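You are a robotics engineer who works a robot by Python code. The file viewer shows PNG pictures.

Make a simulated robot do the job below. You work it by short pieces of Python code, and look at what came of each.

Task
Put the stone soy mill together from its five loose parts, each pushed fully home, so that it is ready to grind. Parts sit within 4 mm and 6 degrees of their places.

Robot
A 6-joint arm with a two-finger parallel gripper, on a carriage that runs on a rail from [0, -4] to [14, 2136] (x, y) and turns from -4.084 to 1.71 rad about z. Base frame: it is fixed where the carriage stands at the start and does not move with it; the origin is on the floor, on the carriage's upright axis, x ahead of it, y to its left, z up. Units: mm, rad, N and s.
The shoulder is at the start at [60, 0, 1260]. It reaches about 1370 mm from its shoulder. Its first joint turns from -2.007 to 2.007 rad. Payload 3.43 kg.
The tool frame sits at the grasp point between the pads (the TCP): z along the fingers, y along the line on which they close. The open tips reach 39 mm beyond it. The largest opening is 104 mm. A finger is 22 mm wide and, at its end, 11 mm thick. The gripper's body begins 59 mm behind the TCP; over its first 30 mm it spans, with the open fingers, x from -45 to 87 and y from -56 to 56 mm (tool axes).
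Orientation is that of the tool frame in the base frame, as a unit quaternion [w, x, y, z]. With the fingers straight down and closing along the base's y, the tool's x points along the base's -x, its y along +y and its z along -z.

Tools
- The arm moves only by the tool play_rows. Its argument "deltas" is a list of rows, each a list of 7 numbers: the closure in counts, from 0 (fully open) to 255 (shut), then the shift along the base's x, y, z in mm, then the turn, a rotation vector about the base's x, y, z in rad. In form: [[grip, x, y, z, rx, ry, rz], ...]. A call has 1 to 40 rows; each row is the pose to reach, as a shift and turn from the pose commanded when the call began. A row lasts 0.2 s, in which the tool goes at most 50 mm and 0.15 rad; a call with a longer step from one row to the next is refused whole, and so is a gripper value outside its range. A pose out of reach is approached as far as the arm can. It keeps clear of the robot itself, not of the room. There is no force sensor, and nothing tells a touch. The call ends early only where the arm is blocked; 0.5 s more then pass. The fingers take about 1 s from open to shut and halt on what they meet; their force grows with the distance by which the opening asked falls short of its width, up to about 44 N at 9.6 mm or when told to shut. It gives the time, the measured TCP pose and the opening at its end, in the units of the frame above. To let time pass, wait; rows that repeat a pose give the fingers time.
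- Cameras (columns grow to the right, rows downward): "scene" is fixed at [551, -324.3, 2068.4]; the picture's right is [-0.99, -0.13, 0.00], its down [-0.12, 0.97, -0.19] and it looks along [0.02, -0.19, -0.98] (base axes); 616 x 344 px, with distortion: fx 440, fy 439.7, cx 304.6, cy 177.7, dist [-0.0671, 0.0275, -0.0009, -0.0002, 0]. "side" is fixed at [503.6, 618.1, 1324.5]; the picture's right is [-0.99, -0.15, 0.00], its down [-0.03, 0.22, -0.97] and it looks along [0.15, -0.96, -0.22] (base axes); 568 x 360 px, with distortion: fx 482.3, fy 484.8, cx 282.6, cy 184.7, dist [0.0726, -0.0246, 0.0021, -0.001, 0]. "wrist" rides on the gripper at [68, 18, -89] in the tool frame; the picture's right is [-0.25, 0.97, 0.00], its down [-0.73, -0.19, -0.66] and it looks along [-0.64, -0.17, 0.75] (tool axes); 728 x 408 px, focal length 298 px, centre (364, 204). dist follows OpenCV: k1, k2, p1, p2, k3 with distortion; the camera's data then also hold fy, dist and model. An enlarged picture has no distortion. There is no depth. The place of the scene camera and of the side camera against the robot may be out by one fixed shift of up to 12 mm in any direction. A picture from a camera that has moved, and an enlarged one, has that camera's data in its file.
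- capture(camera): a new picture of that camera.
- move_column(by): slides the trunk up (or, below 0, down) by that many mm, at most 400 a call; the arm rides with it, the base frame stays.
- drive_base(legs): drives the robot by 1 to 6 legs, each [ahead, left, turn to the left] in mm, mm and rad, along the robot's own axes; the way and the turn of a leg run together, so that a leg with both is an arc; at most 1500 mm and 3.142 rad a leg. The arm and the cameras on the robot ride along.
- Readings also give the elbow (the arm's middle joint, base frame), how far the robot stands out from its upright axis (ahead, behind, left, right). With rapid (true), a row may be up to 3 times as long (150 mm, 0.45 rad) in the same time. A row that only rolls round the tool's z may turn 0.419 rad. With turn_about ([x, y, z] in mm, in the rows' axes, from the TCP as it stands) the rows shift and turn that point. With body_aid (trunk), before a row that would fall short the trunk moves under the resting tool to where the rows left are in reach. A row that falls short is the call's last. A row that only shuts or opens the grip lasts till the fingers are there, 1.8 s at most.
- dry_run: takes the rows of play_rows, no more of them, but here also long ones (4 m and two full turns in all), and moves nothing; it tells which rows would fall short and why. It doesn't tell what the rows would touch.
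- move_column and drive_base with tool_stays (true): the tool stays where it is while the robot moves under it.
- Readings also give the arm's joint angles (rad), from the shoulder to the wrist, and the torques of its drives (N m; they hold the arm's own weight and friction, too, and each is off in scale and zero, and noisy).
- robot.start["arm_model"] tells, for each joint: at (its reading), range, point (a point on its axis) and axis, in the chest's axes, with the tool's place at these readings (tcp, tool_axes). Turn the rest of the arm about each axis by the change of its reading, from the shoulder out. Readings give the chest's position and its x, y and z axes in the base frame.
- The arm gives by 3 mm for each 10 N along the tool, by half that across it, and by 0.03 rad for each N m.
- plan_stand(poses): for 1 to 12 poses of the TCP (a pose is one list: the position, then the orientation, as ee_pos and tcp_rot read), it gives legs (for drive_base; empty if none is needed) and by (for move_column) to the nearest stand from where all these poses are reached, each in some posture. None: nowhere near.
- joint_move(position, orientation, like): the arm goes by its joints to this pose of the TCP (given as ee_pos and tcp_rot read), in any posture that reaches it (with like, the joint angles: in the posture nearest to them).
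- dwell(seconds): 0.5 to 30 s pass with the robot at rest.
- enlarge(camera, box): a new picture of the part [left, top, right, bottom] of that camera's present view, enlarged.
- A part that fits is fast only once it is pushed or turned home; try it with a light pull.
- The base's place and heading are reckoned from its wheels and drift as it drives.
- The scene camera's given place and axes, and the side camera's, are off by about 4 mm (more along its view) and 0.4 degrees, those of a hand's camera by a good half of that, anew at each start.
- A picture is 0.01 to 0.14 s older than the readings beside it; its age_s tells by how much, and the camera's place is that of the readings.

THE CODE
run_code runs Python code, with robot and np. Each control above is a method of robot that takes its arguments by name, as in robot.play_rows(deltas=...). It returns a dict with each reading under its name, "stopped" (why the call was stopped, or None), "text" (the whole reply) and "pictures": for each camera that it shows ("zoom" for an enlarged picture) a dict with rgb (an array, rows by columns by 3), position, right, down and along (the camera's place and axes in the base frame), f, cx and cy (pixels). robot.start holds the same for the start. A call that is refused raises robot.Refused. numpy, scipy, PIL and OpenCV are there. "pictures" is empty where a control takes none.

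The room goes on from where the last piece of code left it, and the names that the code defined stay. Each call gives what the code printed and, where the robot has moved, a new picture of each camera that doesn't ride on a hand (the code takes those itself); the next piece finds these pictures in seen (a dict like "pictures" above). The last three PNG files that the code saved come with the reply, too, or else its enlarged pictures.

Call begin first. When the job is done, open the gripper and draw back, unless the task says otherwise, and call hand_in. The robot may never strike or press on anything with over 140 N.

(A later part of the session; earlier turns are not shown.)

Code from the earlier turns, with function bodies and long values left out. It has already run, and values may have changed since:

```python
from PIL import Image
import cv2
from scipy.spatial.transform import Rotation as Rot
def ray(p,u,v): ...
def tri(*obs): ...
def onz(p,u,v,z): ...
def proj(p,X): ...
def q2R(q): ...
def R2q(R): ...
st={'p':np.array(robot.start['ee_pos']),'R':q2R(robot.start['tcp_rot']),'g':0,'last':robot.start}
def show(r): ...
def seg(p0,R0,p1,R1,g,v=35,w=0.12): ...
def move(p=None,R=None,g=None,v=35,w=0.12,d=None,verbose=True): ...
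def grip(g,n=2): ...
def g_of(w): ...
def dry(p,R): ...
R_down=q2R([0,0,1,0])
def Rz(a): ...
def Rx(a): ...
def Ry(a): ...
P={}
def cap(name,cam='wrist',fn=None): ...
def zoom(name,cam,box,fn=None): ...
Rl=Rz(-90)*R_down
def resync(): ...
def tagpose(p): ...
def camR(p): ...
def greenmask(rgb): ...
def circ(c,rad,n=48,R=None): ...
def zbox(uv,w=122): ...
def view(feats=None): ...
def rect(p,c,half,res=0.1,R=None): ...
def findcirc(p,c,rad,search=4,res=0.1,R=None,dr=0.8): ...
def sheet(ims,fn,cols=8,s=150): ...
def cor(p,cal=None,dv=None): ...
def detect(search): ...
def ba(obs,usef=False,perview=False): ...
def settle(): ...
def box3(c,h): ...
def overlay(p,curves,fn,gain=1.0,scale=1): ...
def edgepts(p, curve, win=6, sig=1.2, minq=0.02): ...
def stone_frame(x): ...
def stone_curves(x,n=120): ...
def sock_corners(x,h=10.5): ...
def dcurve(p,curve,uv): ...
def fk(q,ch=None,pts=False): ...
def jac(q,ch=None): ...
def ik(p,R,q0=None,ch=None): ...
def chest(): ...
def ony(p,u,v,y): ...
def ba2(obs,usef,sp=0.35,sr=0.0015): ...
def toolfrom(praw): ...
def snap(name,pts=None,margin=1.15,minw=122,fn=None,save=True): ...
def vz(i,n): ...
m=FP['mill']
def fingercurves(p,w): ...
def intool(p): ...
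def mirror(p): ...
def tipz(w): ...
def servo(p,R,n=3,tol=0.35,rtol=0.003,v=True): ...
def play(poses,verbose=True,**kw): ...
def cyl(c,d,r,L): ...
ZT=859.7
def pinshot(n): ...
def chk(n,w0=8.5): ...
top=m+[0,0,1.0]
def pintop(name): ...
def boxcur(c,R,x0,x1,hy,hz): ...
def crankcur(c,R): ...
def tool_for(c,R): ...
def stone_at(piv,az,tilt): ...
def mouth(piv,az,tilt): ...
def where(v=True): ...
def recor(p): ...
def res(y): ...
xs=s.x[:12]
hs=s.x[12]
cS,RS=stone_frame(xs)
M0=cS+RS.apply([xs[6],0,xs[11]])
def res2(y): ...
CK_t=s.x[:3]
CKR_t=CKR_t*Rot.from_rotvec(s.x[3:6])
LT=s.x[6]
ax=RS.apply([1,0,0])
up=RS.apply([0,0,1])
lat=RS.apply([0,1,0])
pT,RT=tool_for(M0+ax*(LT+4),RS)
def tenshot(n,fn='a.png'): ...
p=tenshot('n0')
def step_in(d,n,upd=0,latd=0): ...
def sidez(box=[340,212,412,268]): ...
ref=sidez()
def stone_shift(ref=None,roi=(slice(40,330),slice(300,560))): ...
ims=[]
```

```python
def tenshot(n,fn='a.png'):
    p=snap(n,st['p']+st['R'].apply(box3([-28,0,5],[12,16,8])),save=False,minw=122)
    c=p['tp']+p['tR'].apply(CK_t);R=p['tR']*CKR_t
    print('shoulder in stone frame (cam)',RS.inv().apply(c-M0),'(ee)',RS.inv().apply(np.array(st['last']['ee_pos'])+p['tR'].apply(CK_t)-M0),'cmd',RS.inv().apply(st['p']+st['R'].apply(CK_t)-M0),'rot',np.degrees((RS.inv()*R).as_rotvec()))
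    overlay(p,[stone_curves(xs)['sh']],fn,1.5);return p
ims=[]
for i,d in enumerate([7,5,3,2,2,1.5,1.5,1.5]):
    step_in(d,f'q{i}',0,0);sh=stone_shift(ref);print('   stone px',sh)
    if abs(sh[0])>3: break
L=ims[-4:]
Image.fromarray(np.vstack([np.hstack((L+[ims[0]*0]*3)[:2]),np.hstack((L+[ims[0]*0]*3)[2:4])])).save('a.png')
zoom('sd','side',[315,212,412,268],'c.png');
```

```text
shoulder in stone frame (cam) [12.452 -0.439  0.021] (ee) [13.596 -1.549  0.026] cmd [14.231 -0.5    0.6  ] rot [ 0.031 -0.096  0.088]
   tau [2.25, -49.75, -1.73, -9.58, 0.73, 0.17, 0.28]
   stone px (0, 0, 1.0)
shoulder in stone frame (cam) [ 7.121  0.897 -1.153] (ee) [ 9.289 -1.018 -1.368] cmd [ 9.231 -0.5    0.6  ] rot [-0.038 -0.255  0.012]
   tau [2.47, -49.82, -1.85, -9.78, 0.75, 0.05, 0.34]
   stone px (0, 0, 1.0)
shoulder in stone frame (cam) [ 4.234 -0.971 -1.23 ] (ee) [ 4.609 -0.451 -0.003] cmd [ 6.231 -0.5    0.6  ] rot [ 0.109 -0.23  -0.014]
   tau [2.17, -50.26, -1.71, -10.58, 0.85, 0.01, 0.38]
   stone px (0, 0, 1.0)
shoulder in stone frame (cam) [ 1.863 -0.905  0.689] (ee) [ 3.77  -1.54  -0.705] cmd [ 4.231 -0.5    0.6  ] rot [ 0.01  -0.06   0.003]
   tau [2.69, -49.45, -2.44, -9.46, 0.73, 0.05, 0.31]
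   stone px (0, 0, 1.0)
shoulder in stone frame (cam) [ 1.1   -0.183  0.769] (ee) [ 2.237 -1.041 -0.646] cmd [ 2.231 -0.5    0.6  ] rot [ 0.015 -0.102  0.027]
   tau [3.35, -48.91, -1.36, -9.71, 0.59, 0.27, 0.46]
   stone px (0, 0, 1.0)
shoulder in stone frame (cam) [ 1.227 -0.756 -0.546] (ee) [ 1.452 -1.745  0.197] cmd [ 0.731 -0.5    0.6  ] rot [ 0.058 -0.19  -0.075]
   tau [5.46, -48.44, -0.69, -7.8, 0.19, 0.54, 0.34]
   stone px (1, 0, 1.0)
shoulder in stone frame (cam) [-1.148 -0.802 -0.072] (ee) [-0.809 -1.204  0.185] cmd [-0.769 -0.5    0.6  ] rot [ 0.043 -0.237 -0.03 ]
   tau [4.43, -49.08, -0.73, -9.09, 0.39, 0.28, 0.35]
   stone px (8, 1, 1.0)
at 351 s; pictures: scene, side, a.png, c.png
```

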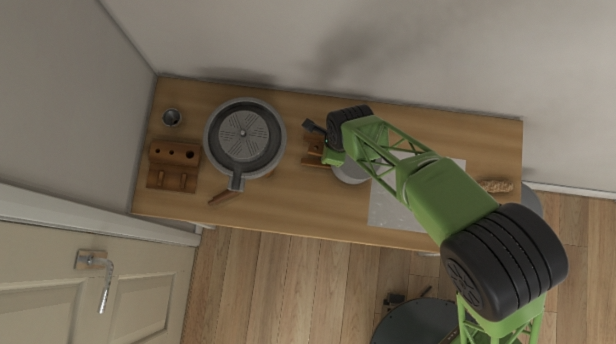

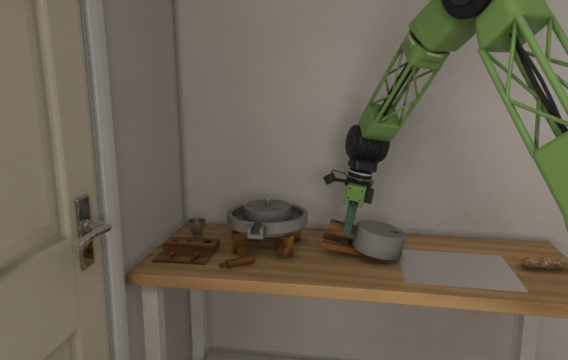

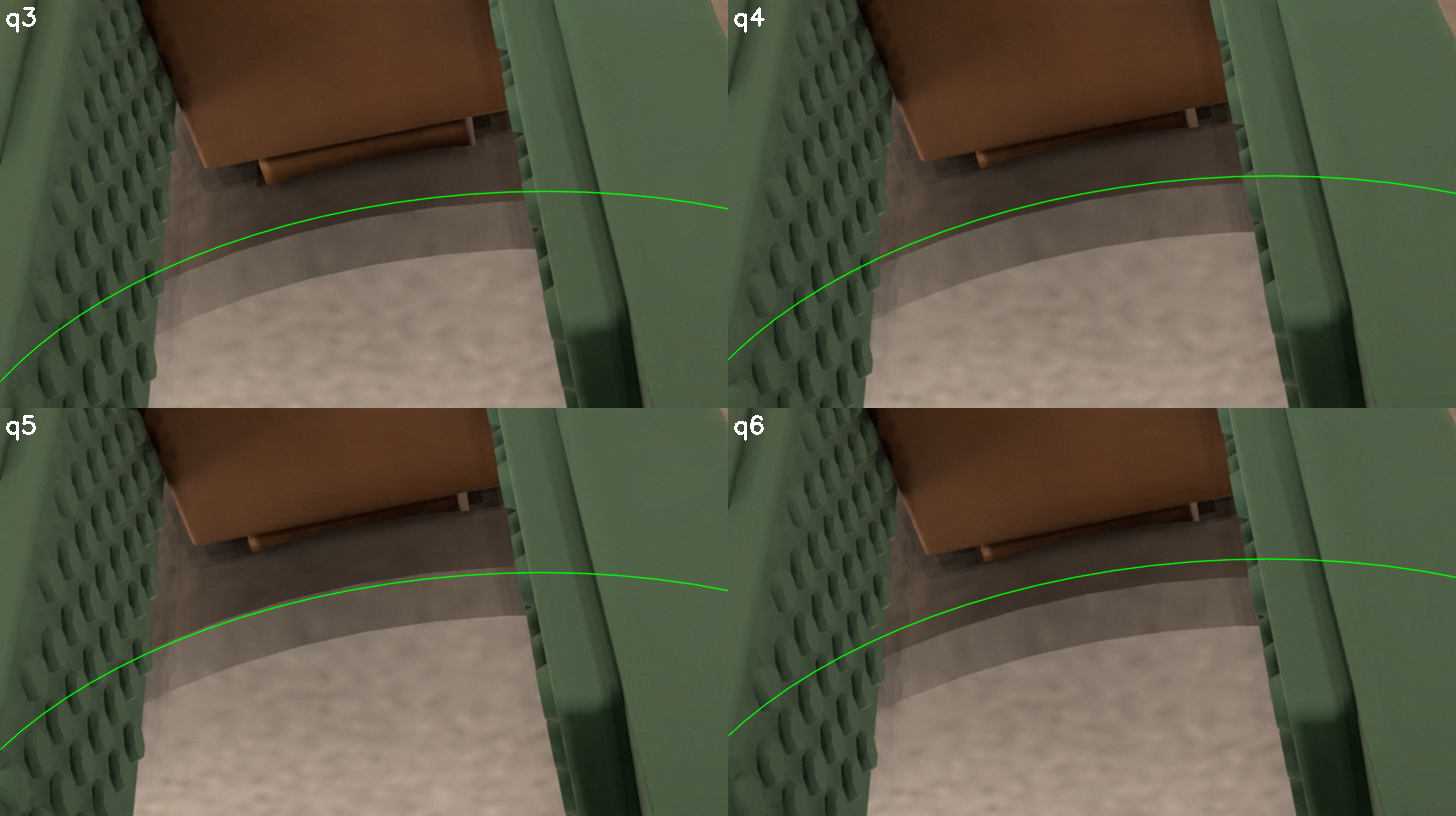

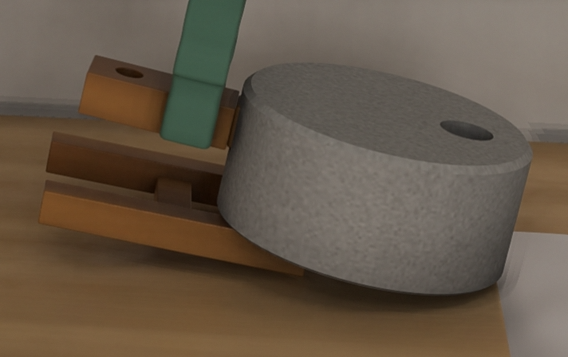

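```python
cS2=cS-ax*2.3;bot=circ(cS2-up*60,63,360,RS);piv=bot[bot[:,2].argmin()].copy();print(piv)
def rot_about(pt,rv,w=0.02,verbose=True):
    rv=np.array(rv,float);n=max(2,int(np.ceil(np.linalg.norm(rv)/w)));s=np.r_[0.4,np.ones(n-1),0.6];s=np.cumsum(s)/s.sum()
    rows=[(st['g'],pt+Rot.from_rotvec(rv*t).apply(st['p']-pt),Rot.from_rotvec(rv*t)*st['R']) for t in s]
    return play(rows,verbose)
hl=np.array([lat[0],lat[1],0]);hl/=np.linalg.norm(hl)
move(d=ax*0.7,verbose=False)
rot_about(piv,-hl*np.radians(3.5),0.012);settle();zoom('sa','side',[305,205,412,272],'a.png')
rot_about(piv,-hl*np.radians(4),0.012);settle();zoom('sb','side',[305,205,412,272],'b.png')
p=snap('q9',st['p']+st['R'].apply(box3([-28,0,5],[12,16,8])),fn='c.png')
```

```text
[ 378.741 -618.836  859.863]
t 352.8 pos [509.7, -623.9, 947.9] err [ 1.306 -0.496 -2.677] rerr [ 0.005 -0.002  0.002] w 30.1 stop None
   q [0.236, 0.529, 0.0, 1.925, 0.375, 0.581, 1.943] tau [4.41, -52.35, -1.07, -10.43, 0.38, 0.35, 0.46]
t 355.2 pos [501.2, -624.0, 957.5] err [-0.563 -1.    -1.903] rerr [-0.    -0.003 -0.001] w 30.1 stop None
   q [0.258, 0.51, 0.0, 1.953, 0.504, 0.557, 1.806] tau [6.12, -50.34, -2.06, -9.33, 0.19, 0.36, 0.39]
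at 356 s; pictures: scene, side, a.png, b.png, c.png
```

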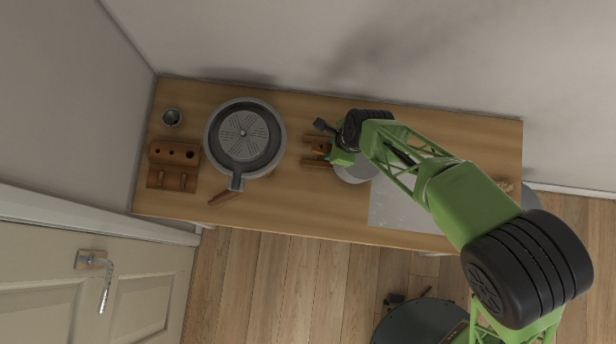

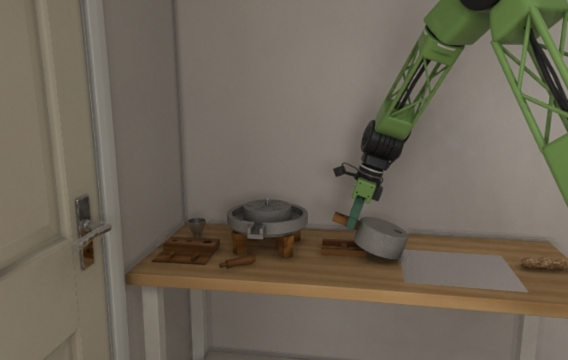

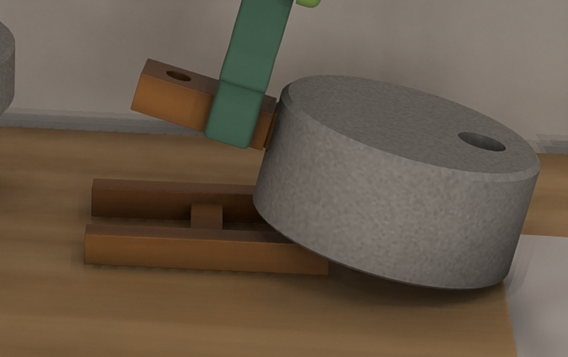

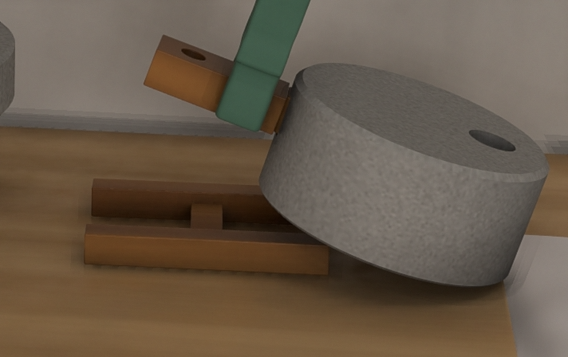

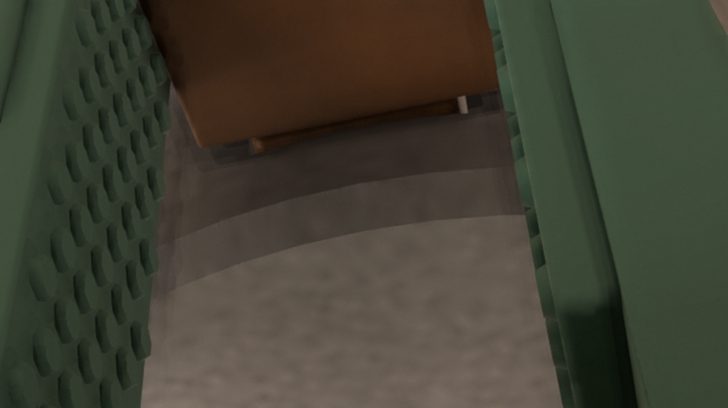

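```python
rot_about(piv,-hl*np.radians(2),0.012,False)
ims=[]
for a in (20,25,25):
    rot_about(piv,[0,0,np.radians(a)],0.03);settle()
    ims.append(sidez([305,200,430,280]))
    assert st['last']['width']>28
Image.fromarray(np.hstack(ims)).save('a.png')
p=snap('q10',st['p']+st['R'].apply(box3([-28,0,5],[12,16,8])),fn='c.png');snap('q11',fn='b.png');
```

```text
t 359.6 pos [492.7, -582.1, 961.8] err [ 0.334 -0.418 -1.836] rerr [ 0.001 -0.009 -0.003] w 30.1 stop None
   q [0.26, 0.483, 0.0, 2.002, 0.583, 0.646, 1.403] tau [5.4, -49.82, -1.29, -10.16, 0.62, 0.62, 0.55]
t 363.6 pos [465.0, -537.3, 961.5] err [-1.018 -0.157 -2.136] rerr [-0.001 -0.003 -0.   ] w 30.1 stop None
   q [0.257, 0.464, 0.0, 2.046, 0.508, 0.761, 1.044] tau [4.65, -46.58, -0.55, -10.21, 0.81, 0.71, 0.48]
t 367.7 pos [424.6, -508.4, 960.8] err [ 1.284 -0.487 -2.836] rerr [0.007 0.    0.002] w 30.1 stop None
   q [0.267, 0.447, 0.0, 2.082, 0.372, 0.86, 0.714] tau [3.95, -44.71, -1.58, -11.76, 0.55, 0.14, 0.25]
at 368 s; pictures: scene, side, a.png, c.png, b.png
```

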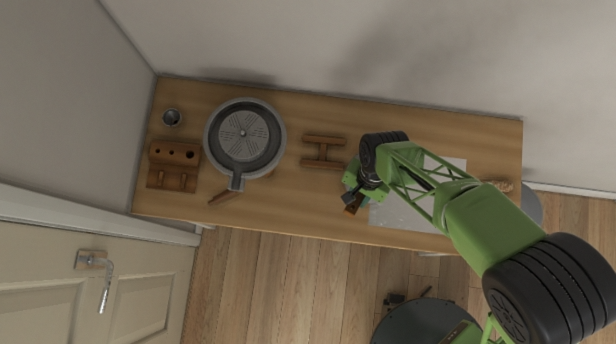

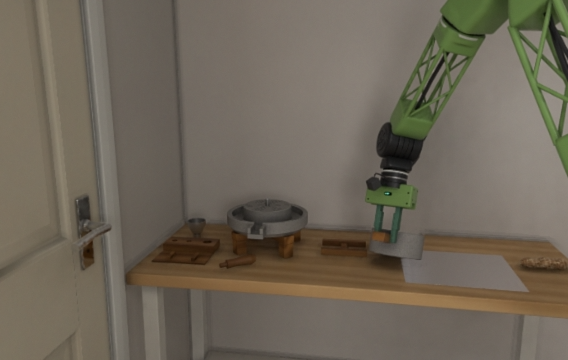

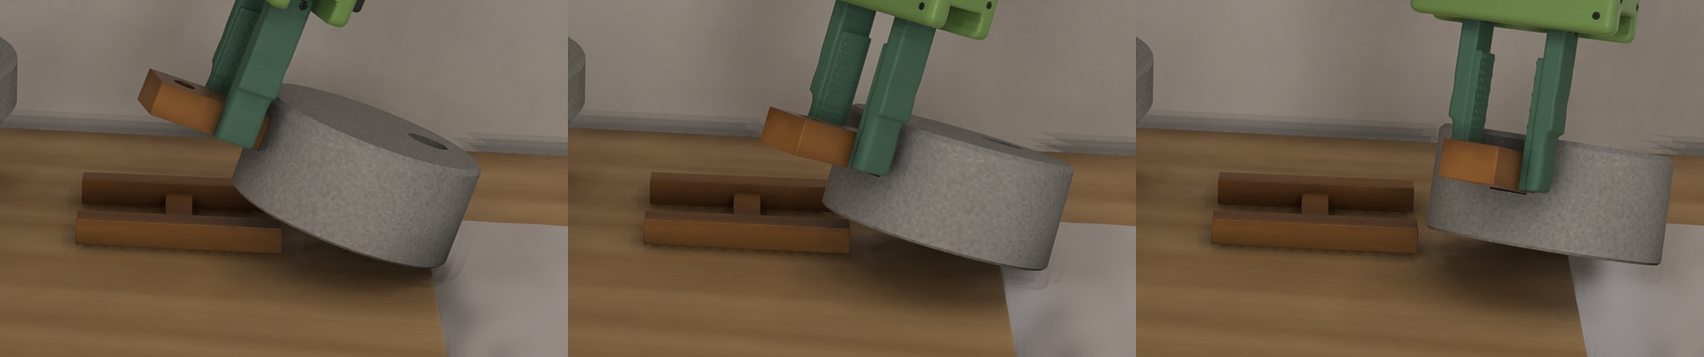

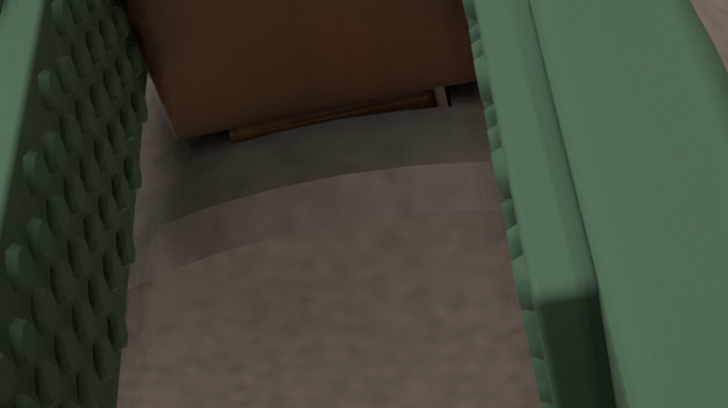

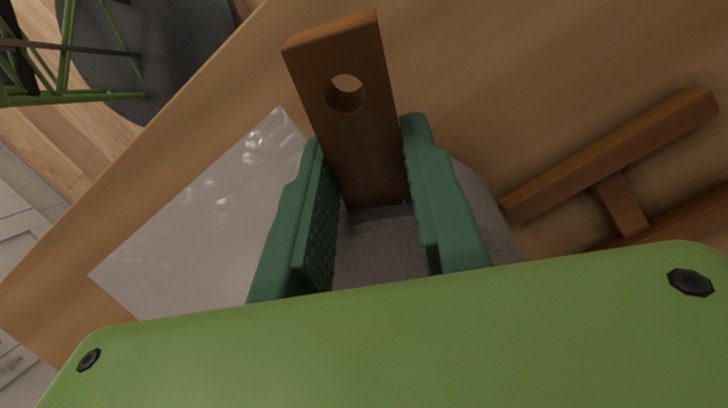

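```python
az=np.degrees(np.arctan2(ax[1],ax[0]))+70;hd=Rz(az).apply([1,0,0]);print(az)
ims=[];sims=[]
for i,d in enumerate((5,10)):
    move(d=hd*d,v=3);settle()
    p=snap(f'd{i}',st['p']+st['R'].apply(box3([-28,0,5],[12,16,8])),save=False);ims.append(np.clip(p['rgb']*1.6,0,255).astype(np.uint8));sims.append(sidez([340,215,540,300]))
Image.fromarray(np.hstack(ims)).save('a.png');Image.fromarray(np.hstack(sims)).save('b.png')
```

```text
66.37710179736963
t 369.1 pos [424.4, -504.7, 959.9] err [-0.919 -1.368 -3.736] rerr [-0.002  0.003  0.005] w 30.1 stop None
   q [0.26, 0.445, 0.0, 2.089, 0.368, 0.848, 0.717] tau [0.15, -47.38, -2.08, -9.68, 1.42, 1.52, 0.3]
t 371.2 pos [430.0, -495.2, 959.5] err [ 0.673 -1.03  -4.136] rerr [-0.002  0.003  0.005] w 30.1 stop None
   q [0.246, 0.44, 0.0, 2.1, 0.375, 0.84, 0.724] tau [-0.24, -47.34, -1.1, -9.39, 1.87, 1.81, 0.34]
at 372 s; pictures: scene, side, a.png, b.png
```

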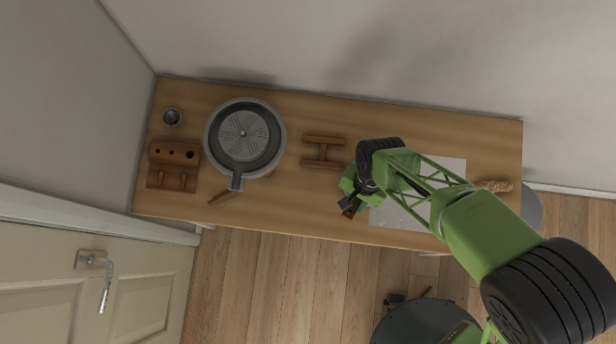

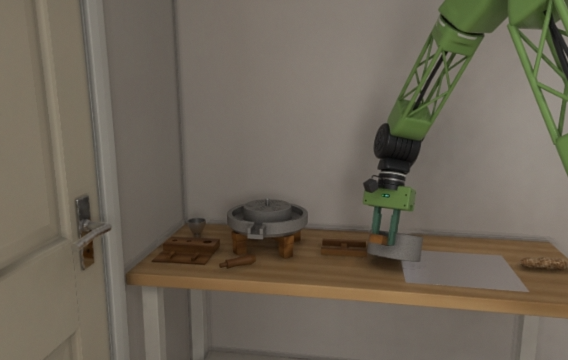

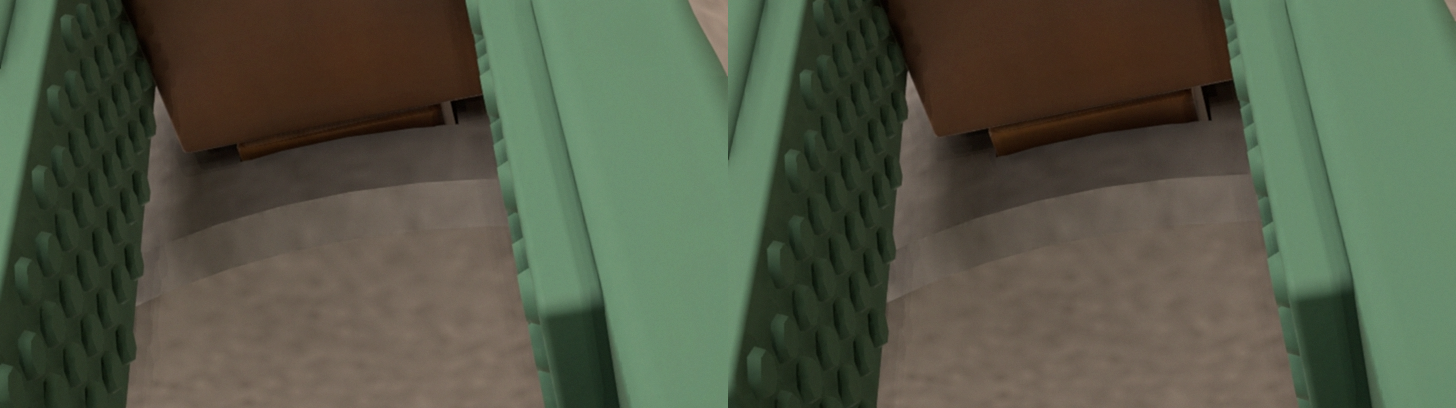

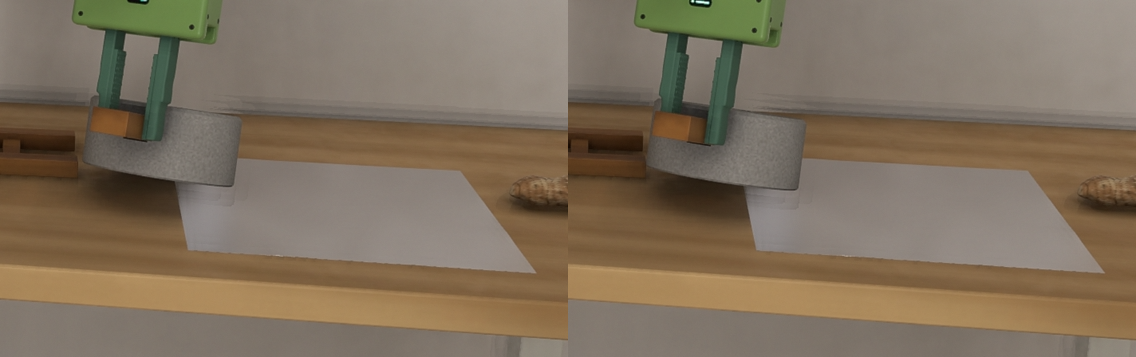

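```python
hl2=Rz(az).apply([0,1,0]);piv2=piv+hd*13
ims=[];sims=[]
def shot(n):
    settle();p=snap(n,st['p']+st['R'].apply(box3([-28,0,5],[12,16,8])),save=False);ims.append(np.clip(p['rgb']*1.6,0,255).astype(np.uint8));sims.append(sidez([310,215,450,300]))
move(d=hd*7,v=3);piv2=piv2+hd*6
rot_about(piv2,hl2*np.radians(13),0.02);shot('d2')
move(d=hd*20,v=3);shot('d3')
Image.fromarray(np.hstack(ims)).save('a.png');Image.fromarray(np.hstack(sims)).save('b.png')
```

```text
t 372.7 pos [431.2, -489.6, 960.3] err [-0.932 -1.844 -3.336] rerr [-0.002  0.003  0.003] w 30.1 stop None
   q [0.237, 0.436, 0.0, 2.107, 0.379, 0.834, 0.728] tau [-0.77, -48.2, -0.73, -9.05, 1.76, 2.03, 0.47]
t 375.7 pos [439.3, -470.0, 929.2] err [-0.928 -0.755 -4.223] rerr [0.004 0.    0.002] w 30.1 stop None
   q [0.143, 0.428, 0.0, 2.192, 0.183, 0.599, 0.962] tau [2.37, -45.58, -0.92, -10.15, 0.81, 0.7, 0.33]
t 378.0 pos [446.7, -452.4, 929.3] err [-1.542 -1.479 -4.123] rerr [ 0.003 -0.001 -0.001] w 30.1 stop None
   q [0.115, 0.421, 0.0, 2.208, 0.187, 0.585, 0.986] tau [-1.07, -46.29, -1.15, -8.08, 1.56, 1.26, 0.22]
at 379 s; pictures: scene, side, a.png, b.png
```

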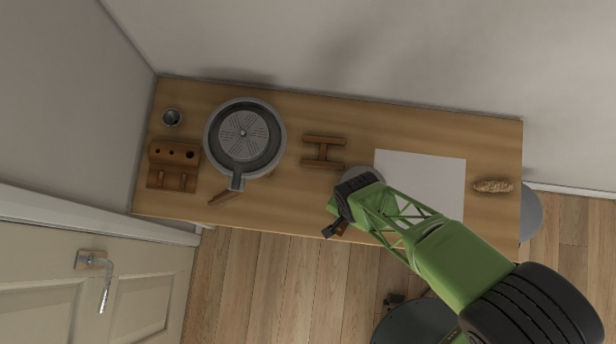

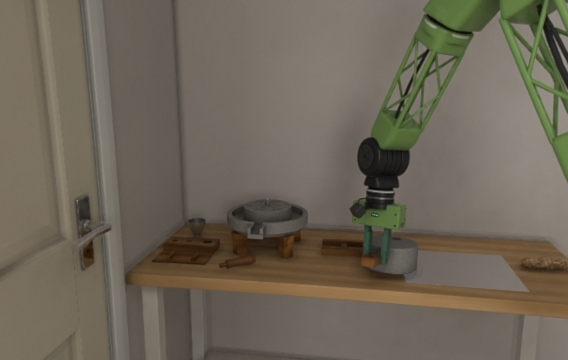

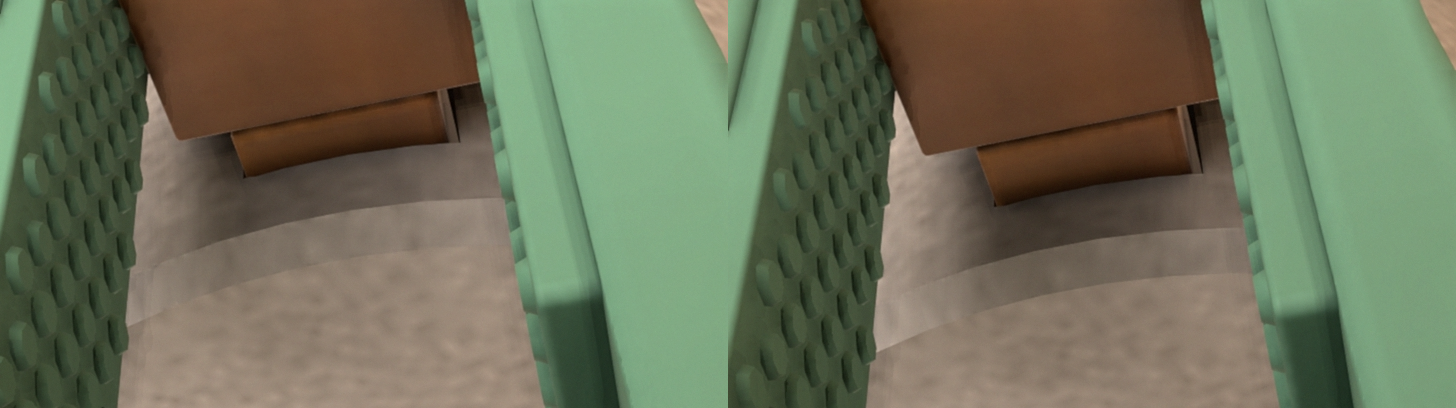

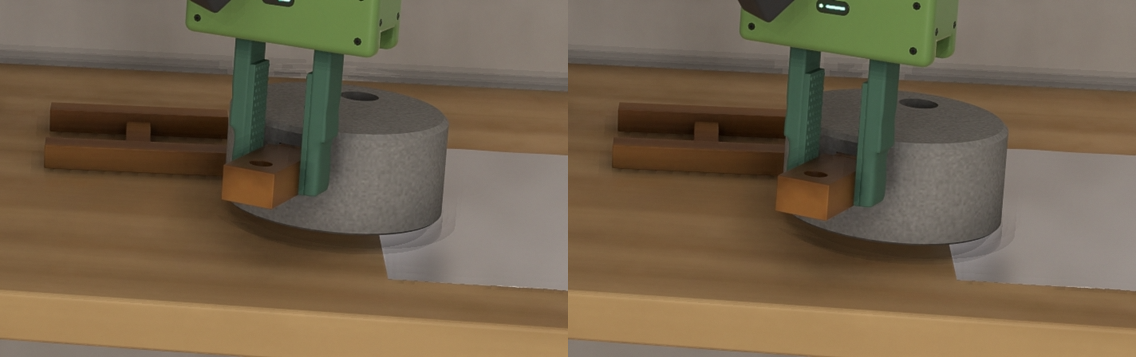

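```python
ims=[];sims=[]
move(d=hd*24,v=3);piv2=piv2+hd*(18+22)
move(d=-hd*0.8,verbose=False)
tilt=np.degrees(np.arcsin((st['R']*CKR_t).apply([1,0,0])[2]));print('tilt',tilt)
rot_about(piv2,hl2*np.radians(tilt),0.012);shot('d4')
c=np.array(st['last']['ee_pos'])+st['R'].apply(CK_t);print('shoulder',c,'expect z',ZT+38.7)
Image.fromarray(np.hstack(ims)).save('a.png');Image.fromarray(np.hstack(sims)).save('b.png')
```

```text
t 381.0 pos [458.1, -431.2, 929.8] err [ 0.241 -2.268 -3.623] rerr [ 0.004  0.    -0.003] w 30.1 stop None
   q [0.077, 0.412, 0.0, 2.227, 0.199, 0.572, 1.016] tau [1.31, -43.45, -1.68, -8.58, 1.18, 1.1, 0.22]
tilt 6.887281556474663
t 383.9 pos [459.8, -423.1, 915.3] err [-0.852 -0.552 -0.097] rerr [0.    0.002 0.   ] w 30.1 stop None
   q [0.021, 0.419, 0.0, 2.264, -0.01, 0.475, 1.251] tau [1.77, -37.8, -1.7, -6.88, 0.61, 0.49, 0.27]
shoulder [ 452.802 -439.689  897.599] expect z 898.4000000000001
at 384 s; pictures: scene, side, a.png, b.png
```

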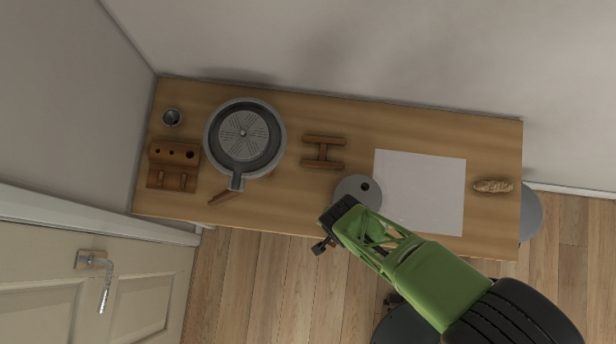

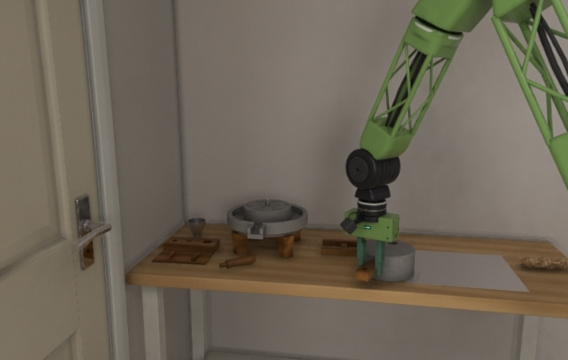

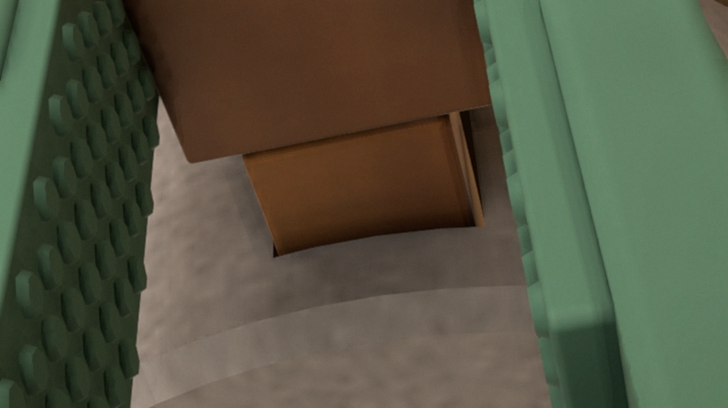

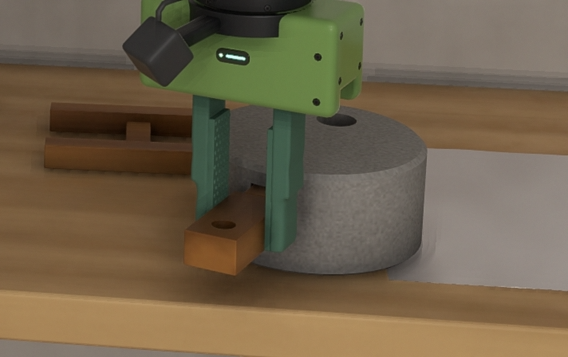

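```python
ims=[];sims=[]
for i,d in enumerate((5,3,2,1.5)):
    move(d=-hd*d+[0,0,0.5*(i==0)],v=2);shot(f'e{i}')
Image.fromarray(np.vstack([np.hstack(ims[:2]),np.hstack(ims[2:])])).save('a.png');Image.fromarray(np.vstack([np.hstack(sims[:2]),np.hstack(sims[2:])])).save('b.png')
```

```text
t 385.6 pos [457.5, -428.7, 916.0] err [-1.148 -1.571  0.103] rerr [ 0.006  0.001 -0.003] w 30.1 stop None
   q [0.03, 0.421, 0.0, 2.26, -0.007, 0.476, 1.241] tau [3.29, -39.24, -1.49, -7.18, 0.34, 0.52, 0.38]
t 386.8 pos [456.9, -428.8, 914.9] err [-0.546  1.077 -0.997] rerr [ 0.005 -0.005 -0.003] w 30.1 stop None
   q [0.035, 0.421, 0.0, 2.26, -0.003, 0.476, 1.232] tau [4.59, -38.46, -1.91, -4.69, 0.33, 0.94, 0.51]
t 387.8 pos [456.6, -431.5, 915.3] err [-0.044  0.21  -0.597] rerr [ 0.006 -0.004 -0.004] w 30.1 stop None
   q [0.04, 0.422, 0.0, 2.258, -0.005, 0.476, 1.229] tau [4.74, -38.16, -1.71, -5.32, 0.31, 0.8, 0.33]
t 388.7 pos [456.4, -431.7, 915.2] err [ 0.357  1.384 -0.697] rerr [ 0.005 -0.002 -0.004] w 30.1 stop None
   q [0.04, 0.422, 0.0, 2.258, -0.007, 0.476, 1.23] tau [4.58, -39.17, -2.28, -5.04, 0.36, 0.74, 0.28]
at 389 s; pictures: scene, side, a.png, b.png
```

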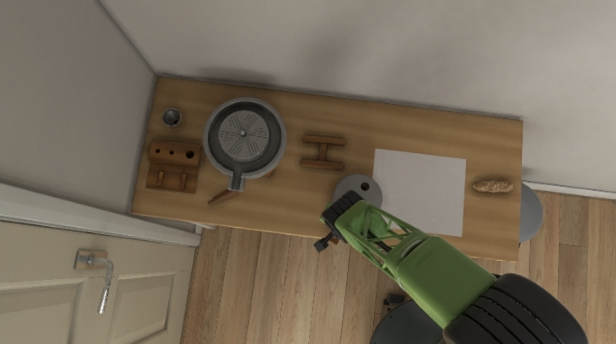

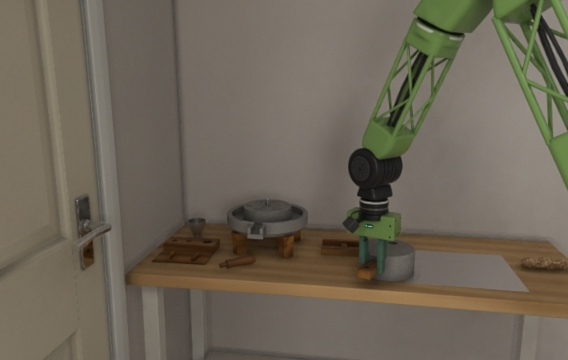

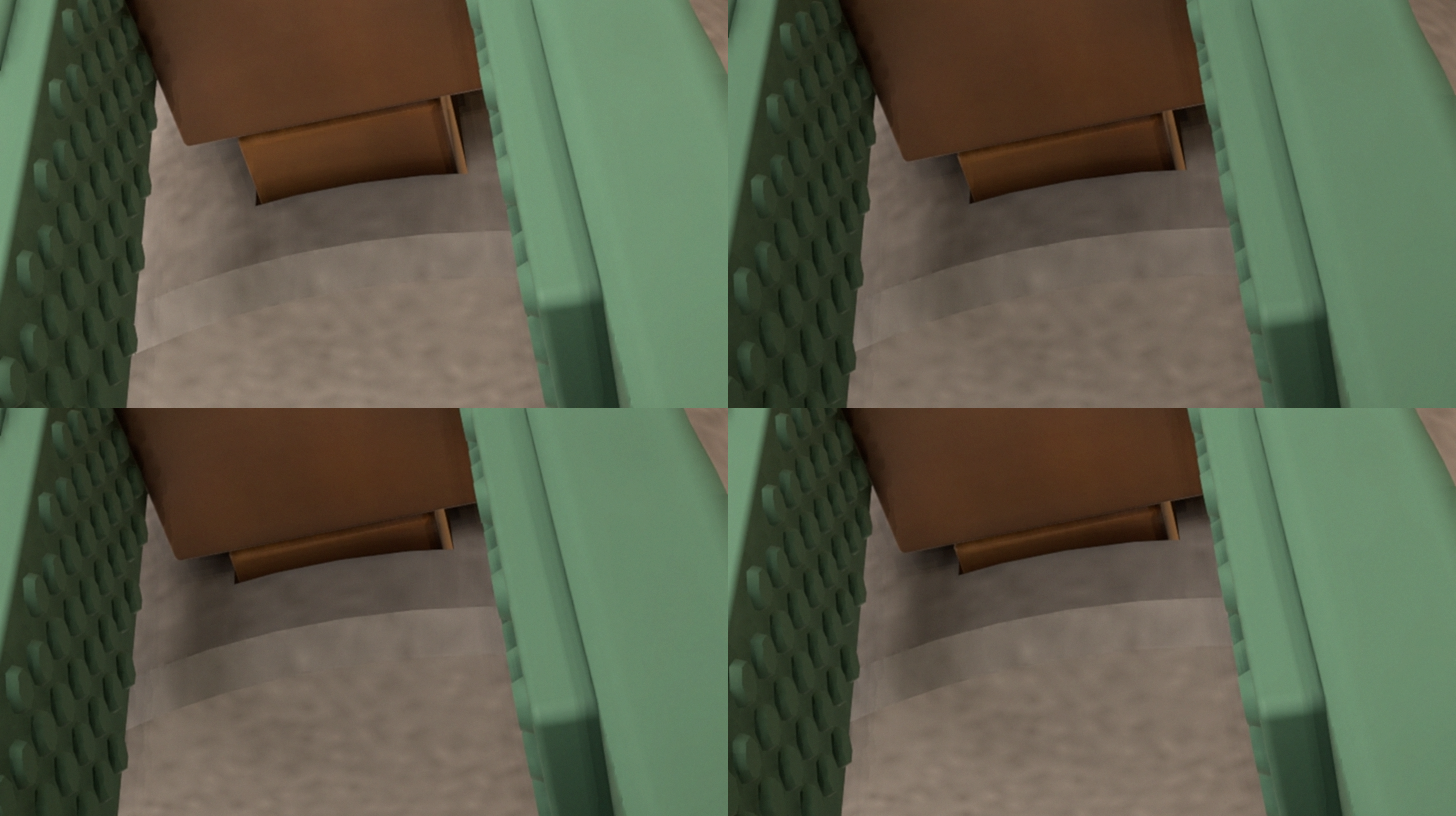

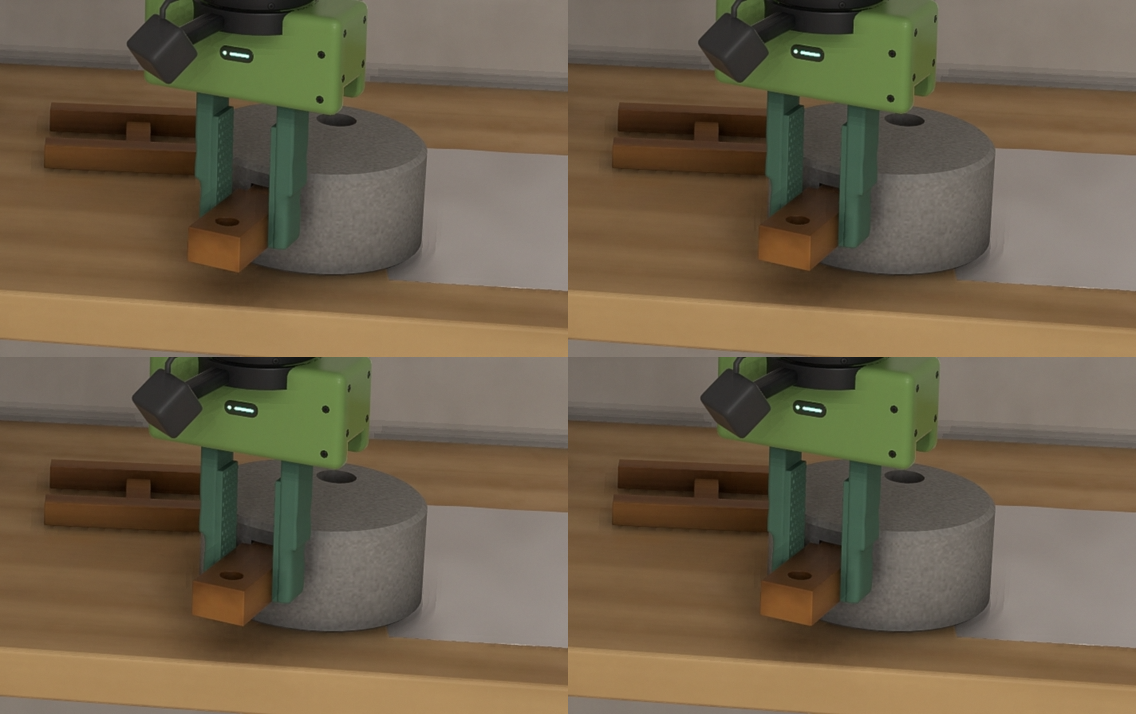

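```python
ims=[];sims=[]
move(d=hl2*0.7+[0,0,0.3],verbose=False)
for i,d in enumerate((1.5,1.5)):
    move(d=-hd*d,v=2);shot(f'e{i}')
Image.fromarray(np.hstack(ims)).save('a.png')
move(d=hd*0.8,verbose=False);grip(g_of(50),3);move(d=[0,0,100],v=20);grip(0,2)
move(d=-hd*25,verbose=False);settle()
sc_guess=st['p']-hd*60;sc_guess[2]=920
snap('u1',np.r_[circ(sc_guess,70),[sc_guess+hd*135-[0,0,10]]],fn='b.png')
zoom('sc','scene',[310,160,400,250],'c.png');
```

```text
t 390.1 pos [455.2, -433.1, 914.5] err [ 0.399  1.078 -1.697] rerr [ 0.005 -0.005 -0.003] w 30.1 stop None
   q [0.044, 0.422, 0.0, 2.257, -0.003, 0.476, 1.223] tau [6.66, -37.41, -1.45, -4.98, 0.1, 1.0, 0.37]
t 391.1 pos [452.4, -436.3, 914.7] err [-1.8   -0.748 -1.497] rerr [ 0.004 -0.    -0.003] w 30.1 stop None
   q [0.047, 0.424, 0.0, 2.255, -0.009, 0.482, 1.223] tau [3.81, -39.35, -1.6, -7.2, 0.5, 0.16, 0.53]
t 393.3 pos [453.5, -435.3, 915.8] err [-1.02  -0.481 -0.397] rerr [ 0.007 -0.001  0.   ] w 50.0 stop None
   q [0.045, 0.422, 0.0, 2.255, -0.007, 0.482, 1.223] tau [2.3, -38.75, -2.57, -6.96, 0.63, 0.24, 0.34]
t 395.2 pos [453.8, -435.4, 1015.8] err [-0.72  -0.581 -0.397] rerr [0.008 0.002 0.   ] w 50.0 stop None
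   q [0.047, 0.297, 0.0, 2.161, -0.005, 0.702, 1.22] tau [1.99, -34.57, -1.95, -10.45, 0.71, 0.3, 0.38]
t 396.3 pos [453.6, -435.3, 1016.0] err [-0.92  -0.481 -0.197] rerr [ 0.003 -0.002  0.   ] w 103.6 stop None
   q [0.047, 0.297, 0.0, 2.161, -0.005, 0.703, 1.22] tau [1.44, -34.05, -1.76, -9.0, 0.65, 0.37, 0.3]
at 397 s; pictures: scene, side, a.png, b.png, c.png
```

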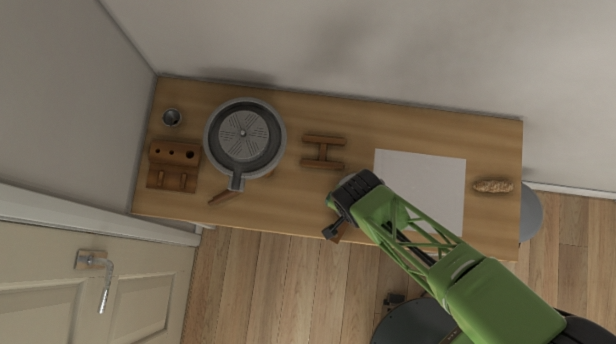

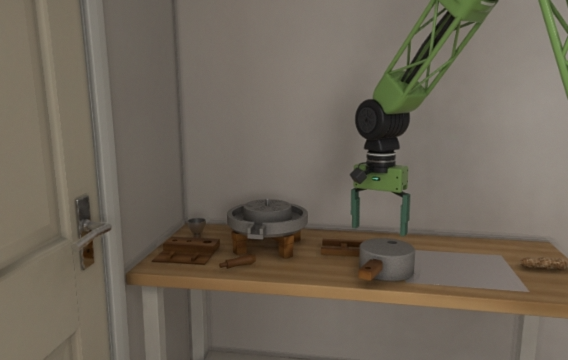

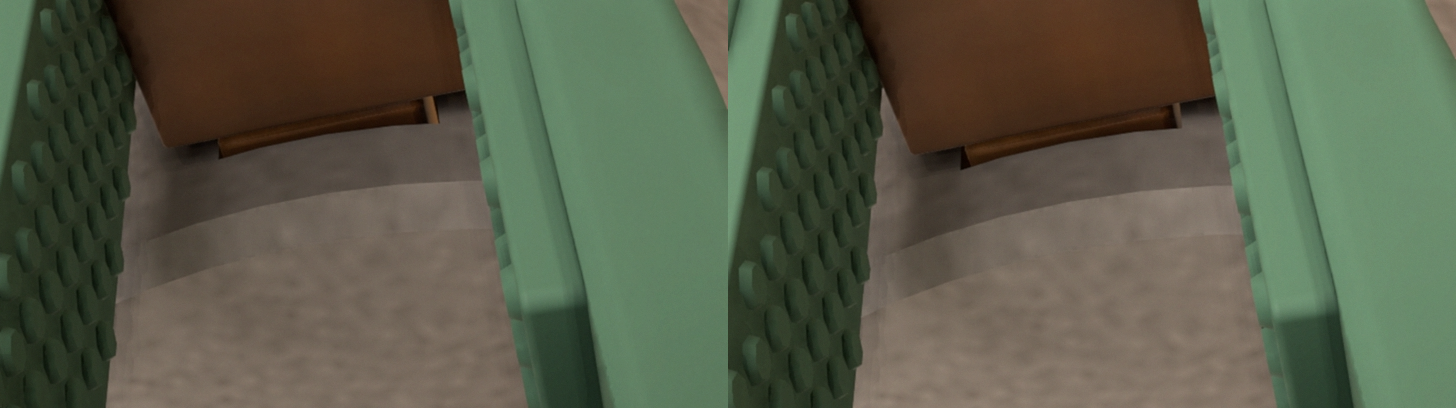

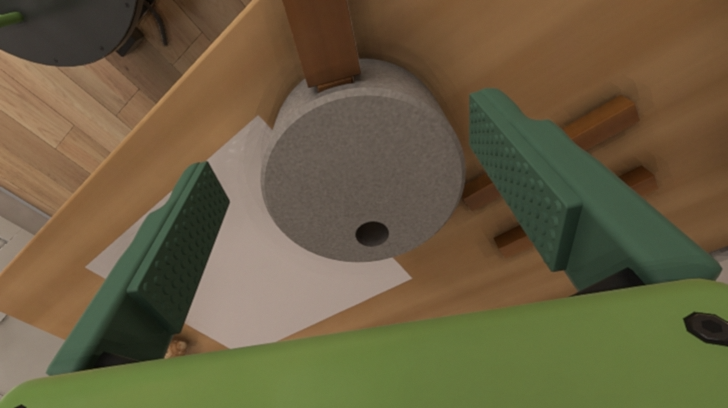

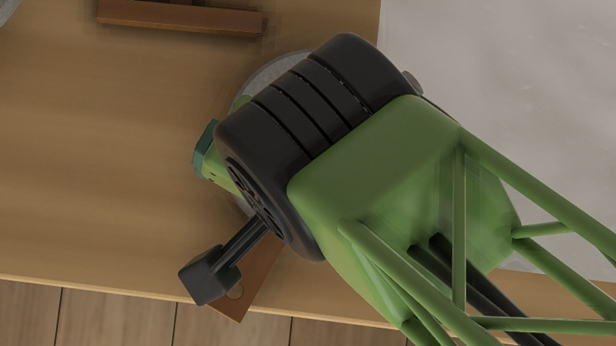

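```python
move(d=[0,0,50],verbose=False)
r=robot.drive_base(legs=[[0,0,0.2]]);st['last']=r;print(r['robot x, y, heading'],r['stopped']);resync()
# re-find the pin top and rack holes
PINTOP=top+[0,0,19.5];res_=[]
for p_,R_ in (([734,-615,1075],Rl),([734,-629,1075],Rz(-150)*R_down),([720,-629,1075],Rz(-30)*R_down),([734,-629,1075],Rz(40)*R_down)):
    move(p_,R_,verbose=False);settle();z=snap('tmp',box3(PINTOP,[10,10,10]),save=False)
    c,r_,s_,D=findcirc(z,PINTOP,4.5,search=4,dr=0.4);res_.append((z,*proj(z,c)[0]));print(c,r_)
X,e=tri(*res_);print(X,e)
S_=np.array([424,-513,920.])
spts=np.r_[circ(S_,68),[S_+hd*137-[0,0,10]]]
move([600,-500,1075],Rl,verbose=False)
move([480,-470,1060],Rz(-60)*R_down,verbose=False);settle();snap('u2',spts,fn='a.png')
move([462,-425,1050],Rz(-114)*R_down,verbose=False);settle();snap('u3',spts,fn='b.png')
move([490,-440,1050],Rz(-160)*R_down,verbose=True);settle();snap('u4',spts,fn='c.png');
```

```text
[-1.6, 0.3, -0.516] None
[ 734.149 -628.765  997.357] 4.499999999999999
[ 733.949 -628.605  997.357] 5.06
[ 733.949 -629.365  997.357] 4.46
[ 734.109 -629.045  997.357] 4.46
[ 734.024 -628.952  997.356] [0.19, 0.35, 0.4, 0.12]
t 426.1 pos [490.7, -440.1, 1049.1] err [ 0.7 -0.1 -0.9] rerr [ 0.002 -0.002 -0.003] w 103.6 stop None
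   q [0.234, 0.291, 0.0, 2.068, 0.003, 0.782, 2.04] tau [2.53, -34.4, -1.65, -10.45, 0.56, 0.36, 0.16]
at 427 s; pictures: scene, side, a.png, b.png, c.png
```

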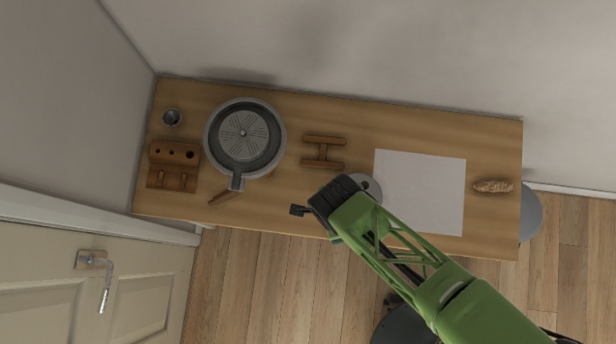

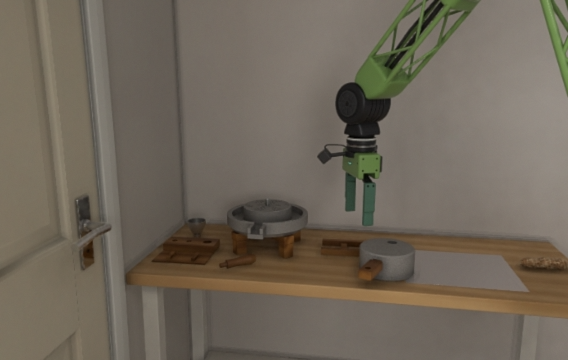

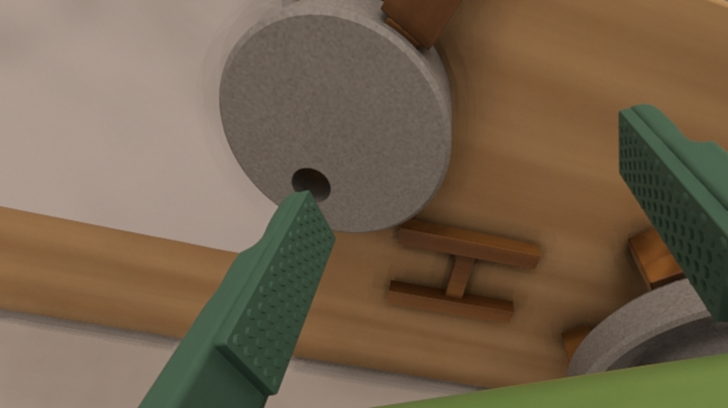

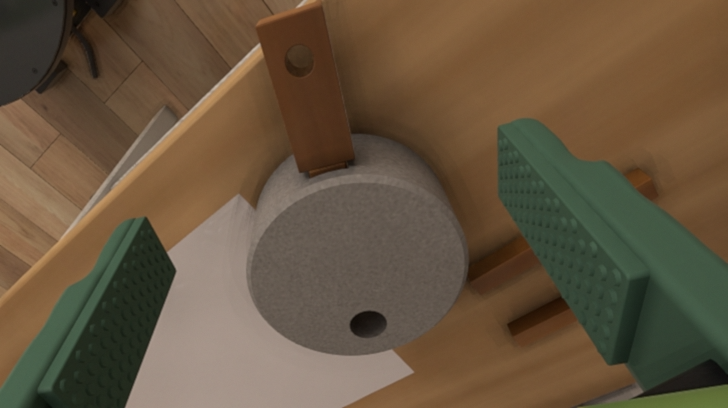

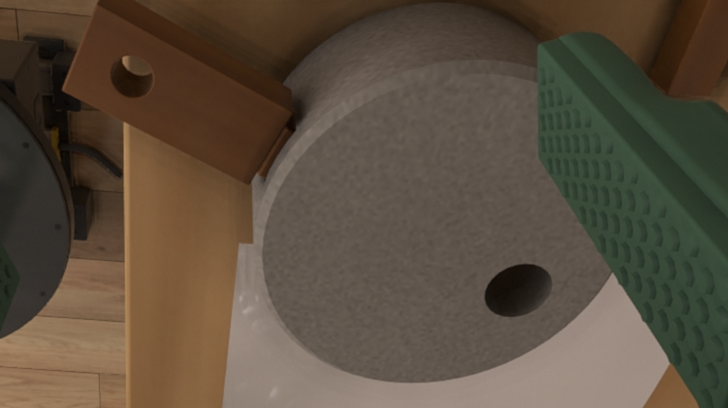

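```python
u2,u3,u4=P['u2z'],P['u3z'],P['u4z']
fh,e=tri((u2,311,185),(u3,368.5,324.5),(u4,518.5,290.5));print('feed',fh,e)
ch_,e=tri((u3,299.5,60.5),(u4,132,76.5));print('crank hole',ch_,e)
for n,o in {'end L':[(u3,256,24),(u4,63,89)],'end R':[(u3,323,3),(u4,99,2)],'sh L':[(u3,299,174),(u4,249,184)],'sh R':[(u3,355,159),(u4,294,113),(u2,422,47)]}.items(): print(n,*tri(*o))
d=ch_-fh;az=np.degrees(np.arctan2(d[1],d[0]));print(az,np.linalg.norm(d[:2]))
hd=Rz(az).apply([1,0,0]);hl2=Rz(az).apply([0,1,0]);S_=fh+hd*35.3;S_[2]=ZT+60;print(S_)
x2=xs.copy();x2[:3]=S_;x2[3:6]=[0,0,az]
Csh=np.r_[(ch_-hd*50)[:2],ZT+38.7];print('shoulder',Csh,'gap',np.linalg.norm((Csh-S_)[:2])-64.5)
overlay(u3,list(stone_curves(x2).values())+crankcur(Csh,Rz(az)),'a.png',1.2)
def Rh(az,pitch=0): # tool level, pointing inward along the crank, tool y down
    h=Rz(az).apply([1,0,0]);l=Rz(az).apply([0,1,0])
    return Rot.from_rotvec(l*np.radians(pitch))*Rot.from_matrix(np.stack([l,[0,0,-1],-h],1))
print(np.linalg.det(Rh(az).as_matrix()))
G=Csh+hd*(tipz(22)+2)
for q0 in ([0,0.4,0,2,-1.5,1.4,0],[0,0.4,0,2,-1.5,1.4,2]):
    print(ik(G+hd*80,Rh(az),q0),ik(G,Rh(az),q0),ik(np.r_[(m+hd*92)[:2],1040],Rh(az),q0))
```

```text
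feed [ 405.875 -543.591  921.082] [0.35, 0.97, 0.63]
crank hole [ 466.197 -404.765  908.131] [0.93, 0.93]
end L [ 460.402 -382.892  907.336] [1.3, 1.3]
end R [ 487.057 -395.021  907.108] [1.32, 1.32]
sh L [ 432.56  -444.373  908.424] [0.46, 0.46]
sh R [ 457.059 -457.132  903.834] [2.11, 0.69, 1.47]
66.51435372384945 151.3652379722407
[ 419.943 -511.215  919.7  ]
shoulder [ 446.271 -450.623  898.4  ] gap 1.5652379722406948
1.0000000000000007
(array([-0.284,  0.794,  0.   ,  2.419, -1.397,  1.559,  1.641]), np.True_) (array([-0.134,  0.794,  0.   ,  2.436, -1.546,  1.569,  1.659]), np.True_) (array([-0.143,  0.802,  0.   ,  1.623, -1.546,  1.593,  0.854]), np.True_)
(array([-0.284,  0.794,  0.   ,  2.419, -1.397,  1.559,  1.641]), np.True_) (array([-0.134,  0.794,  0.   ,  2.436, -1.546,  1.569,  1.659]), np.True_) (array([-0.143,  0.802,  0.   ,  1.623, -1.546,  1.593,  0.854]), np.True_)
at 427 s; pictures: a.png
```

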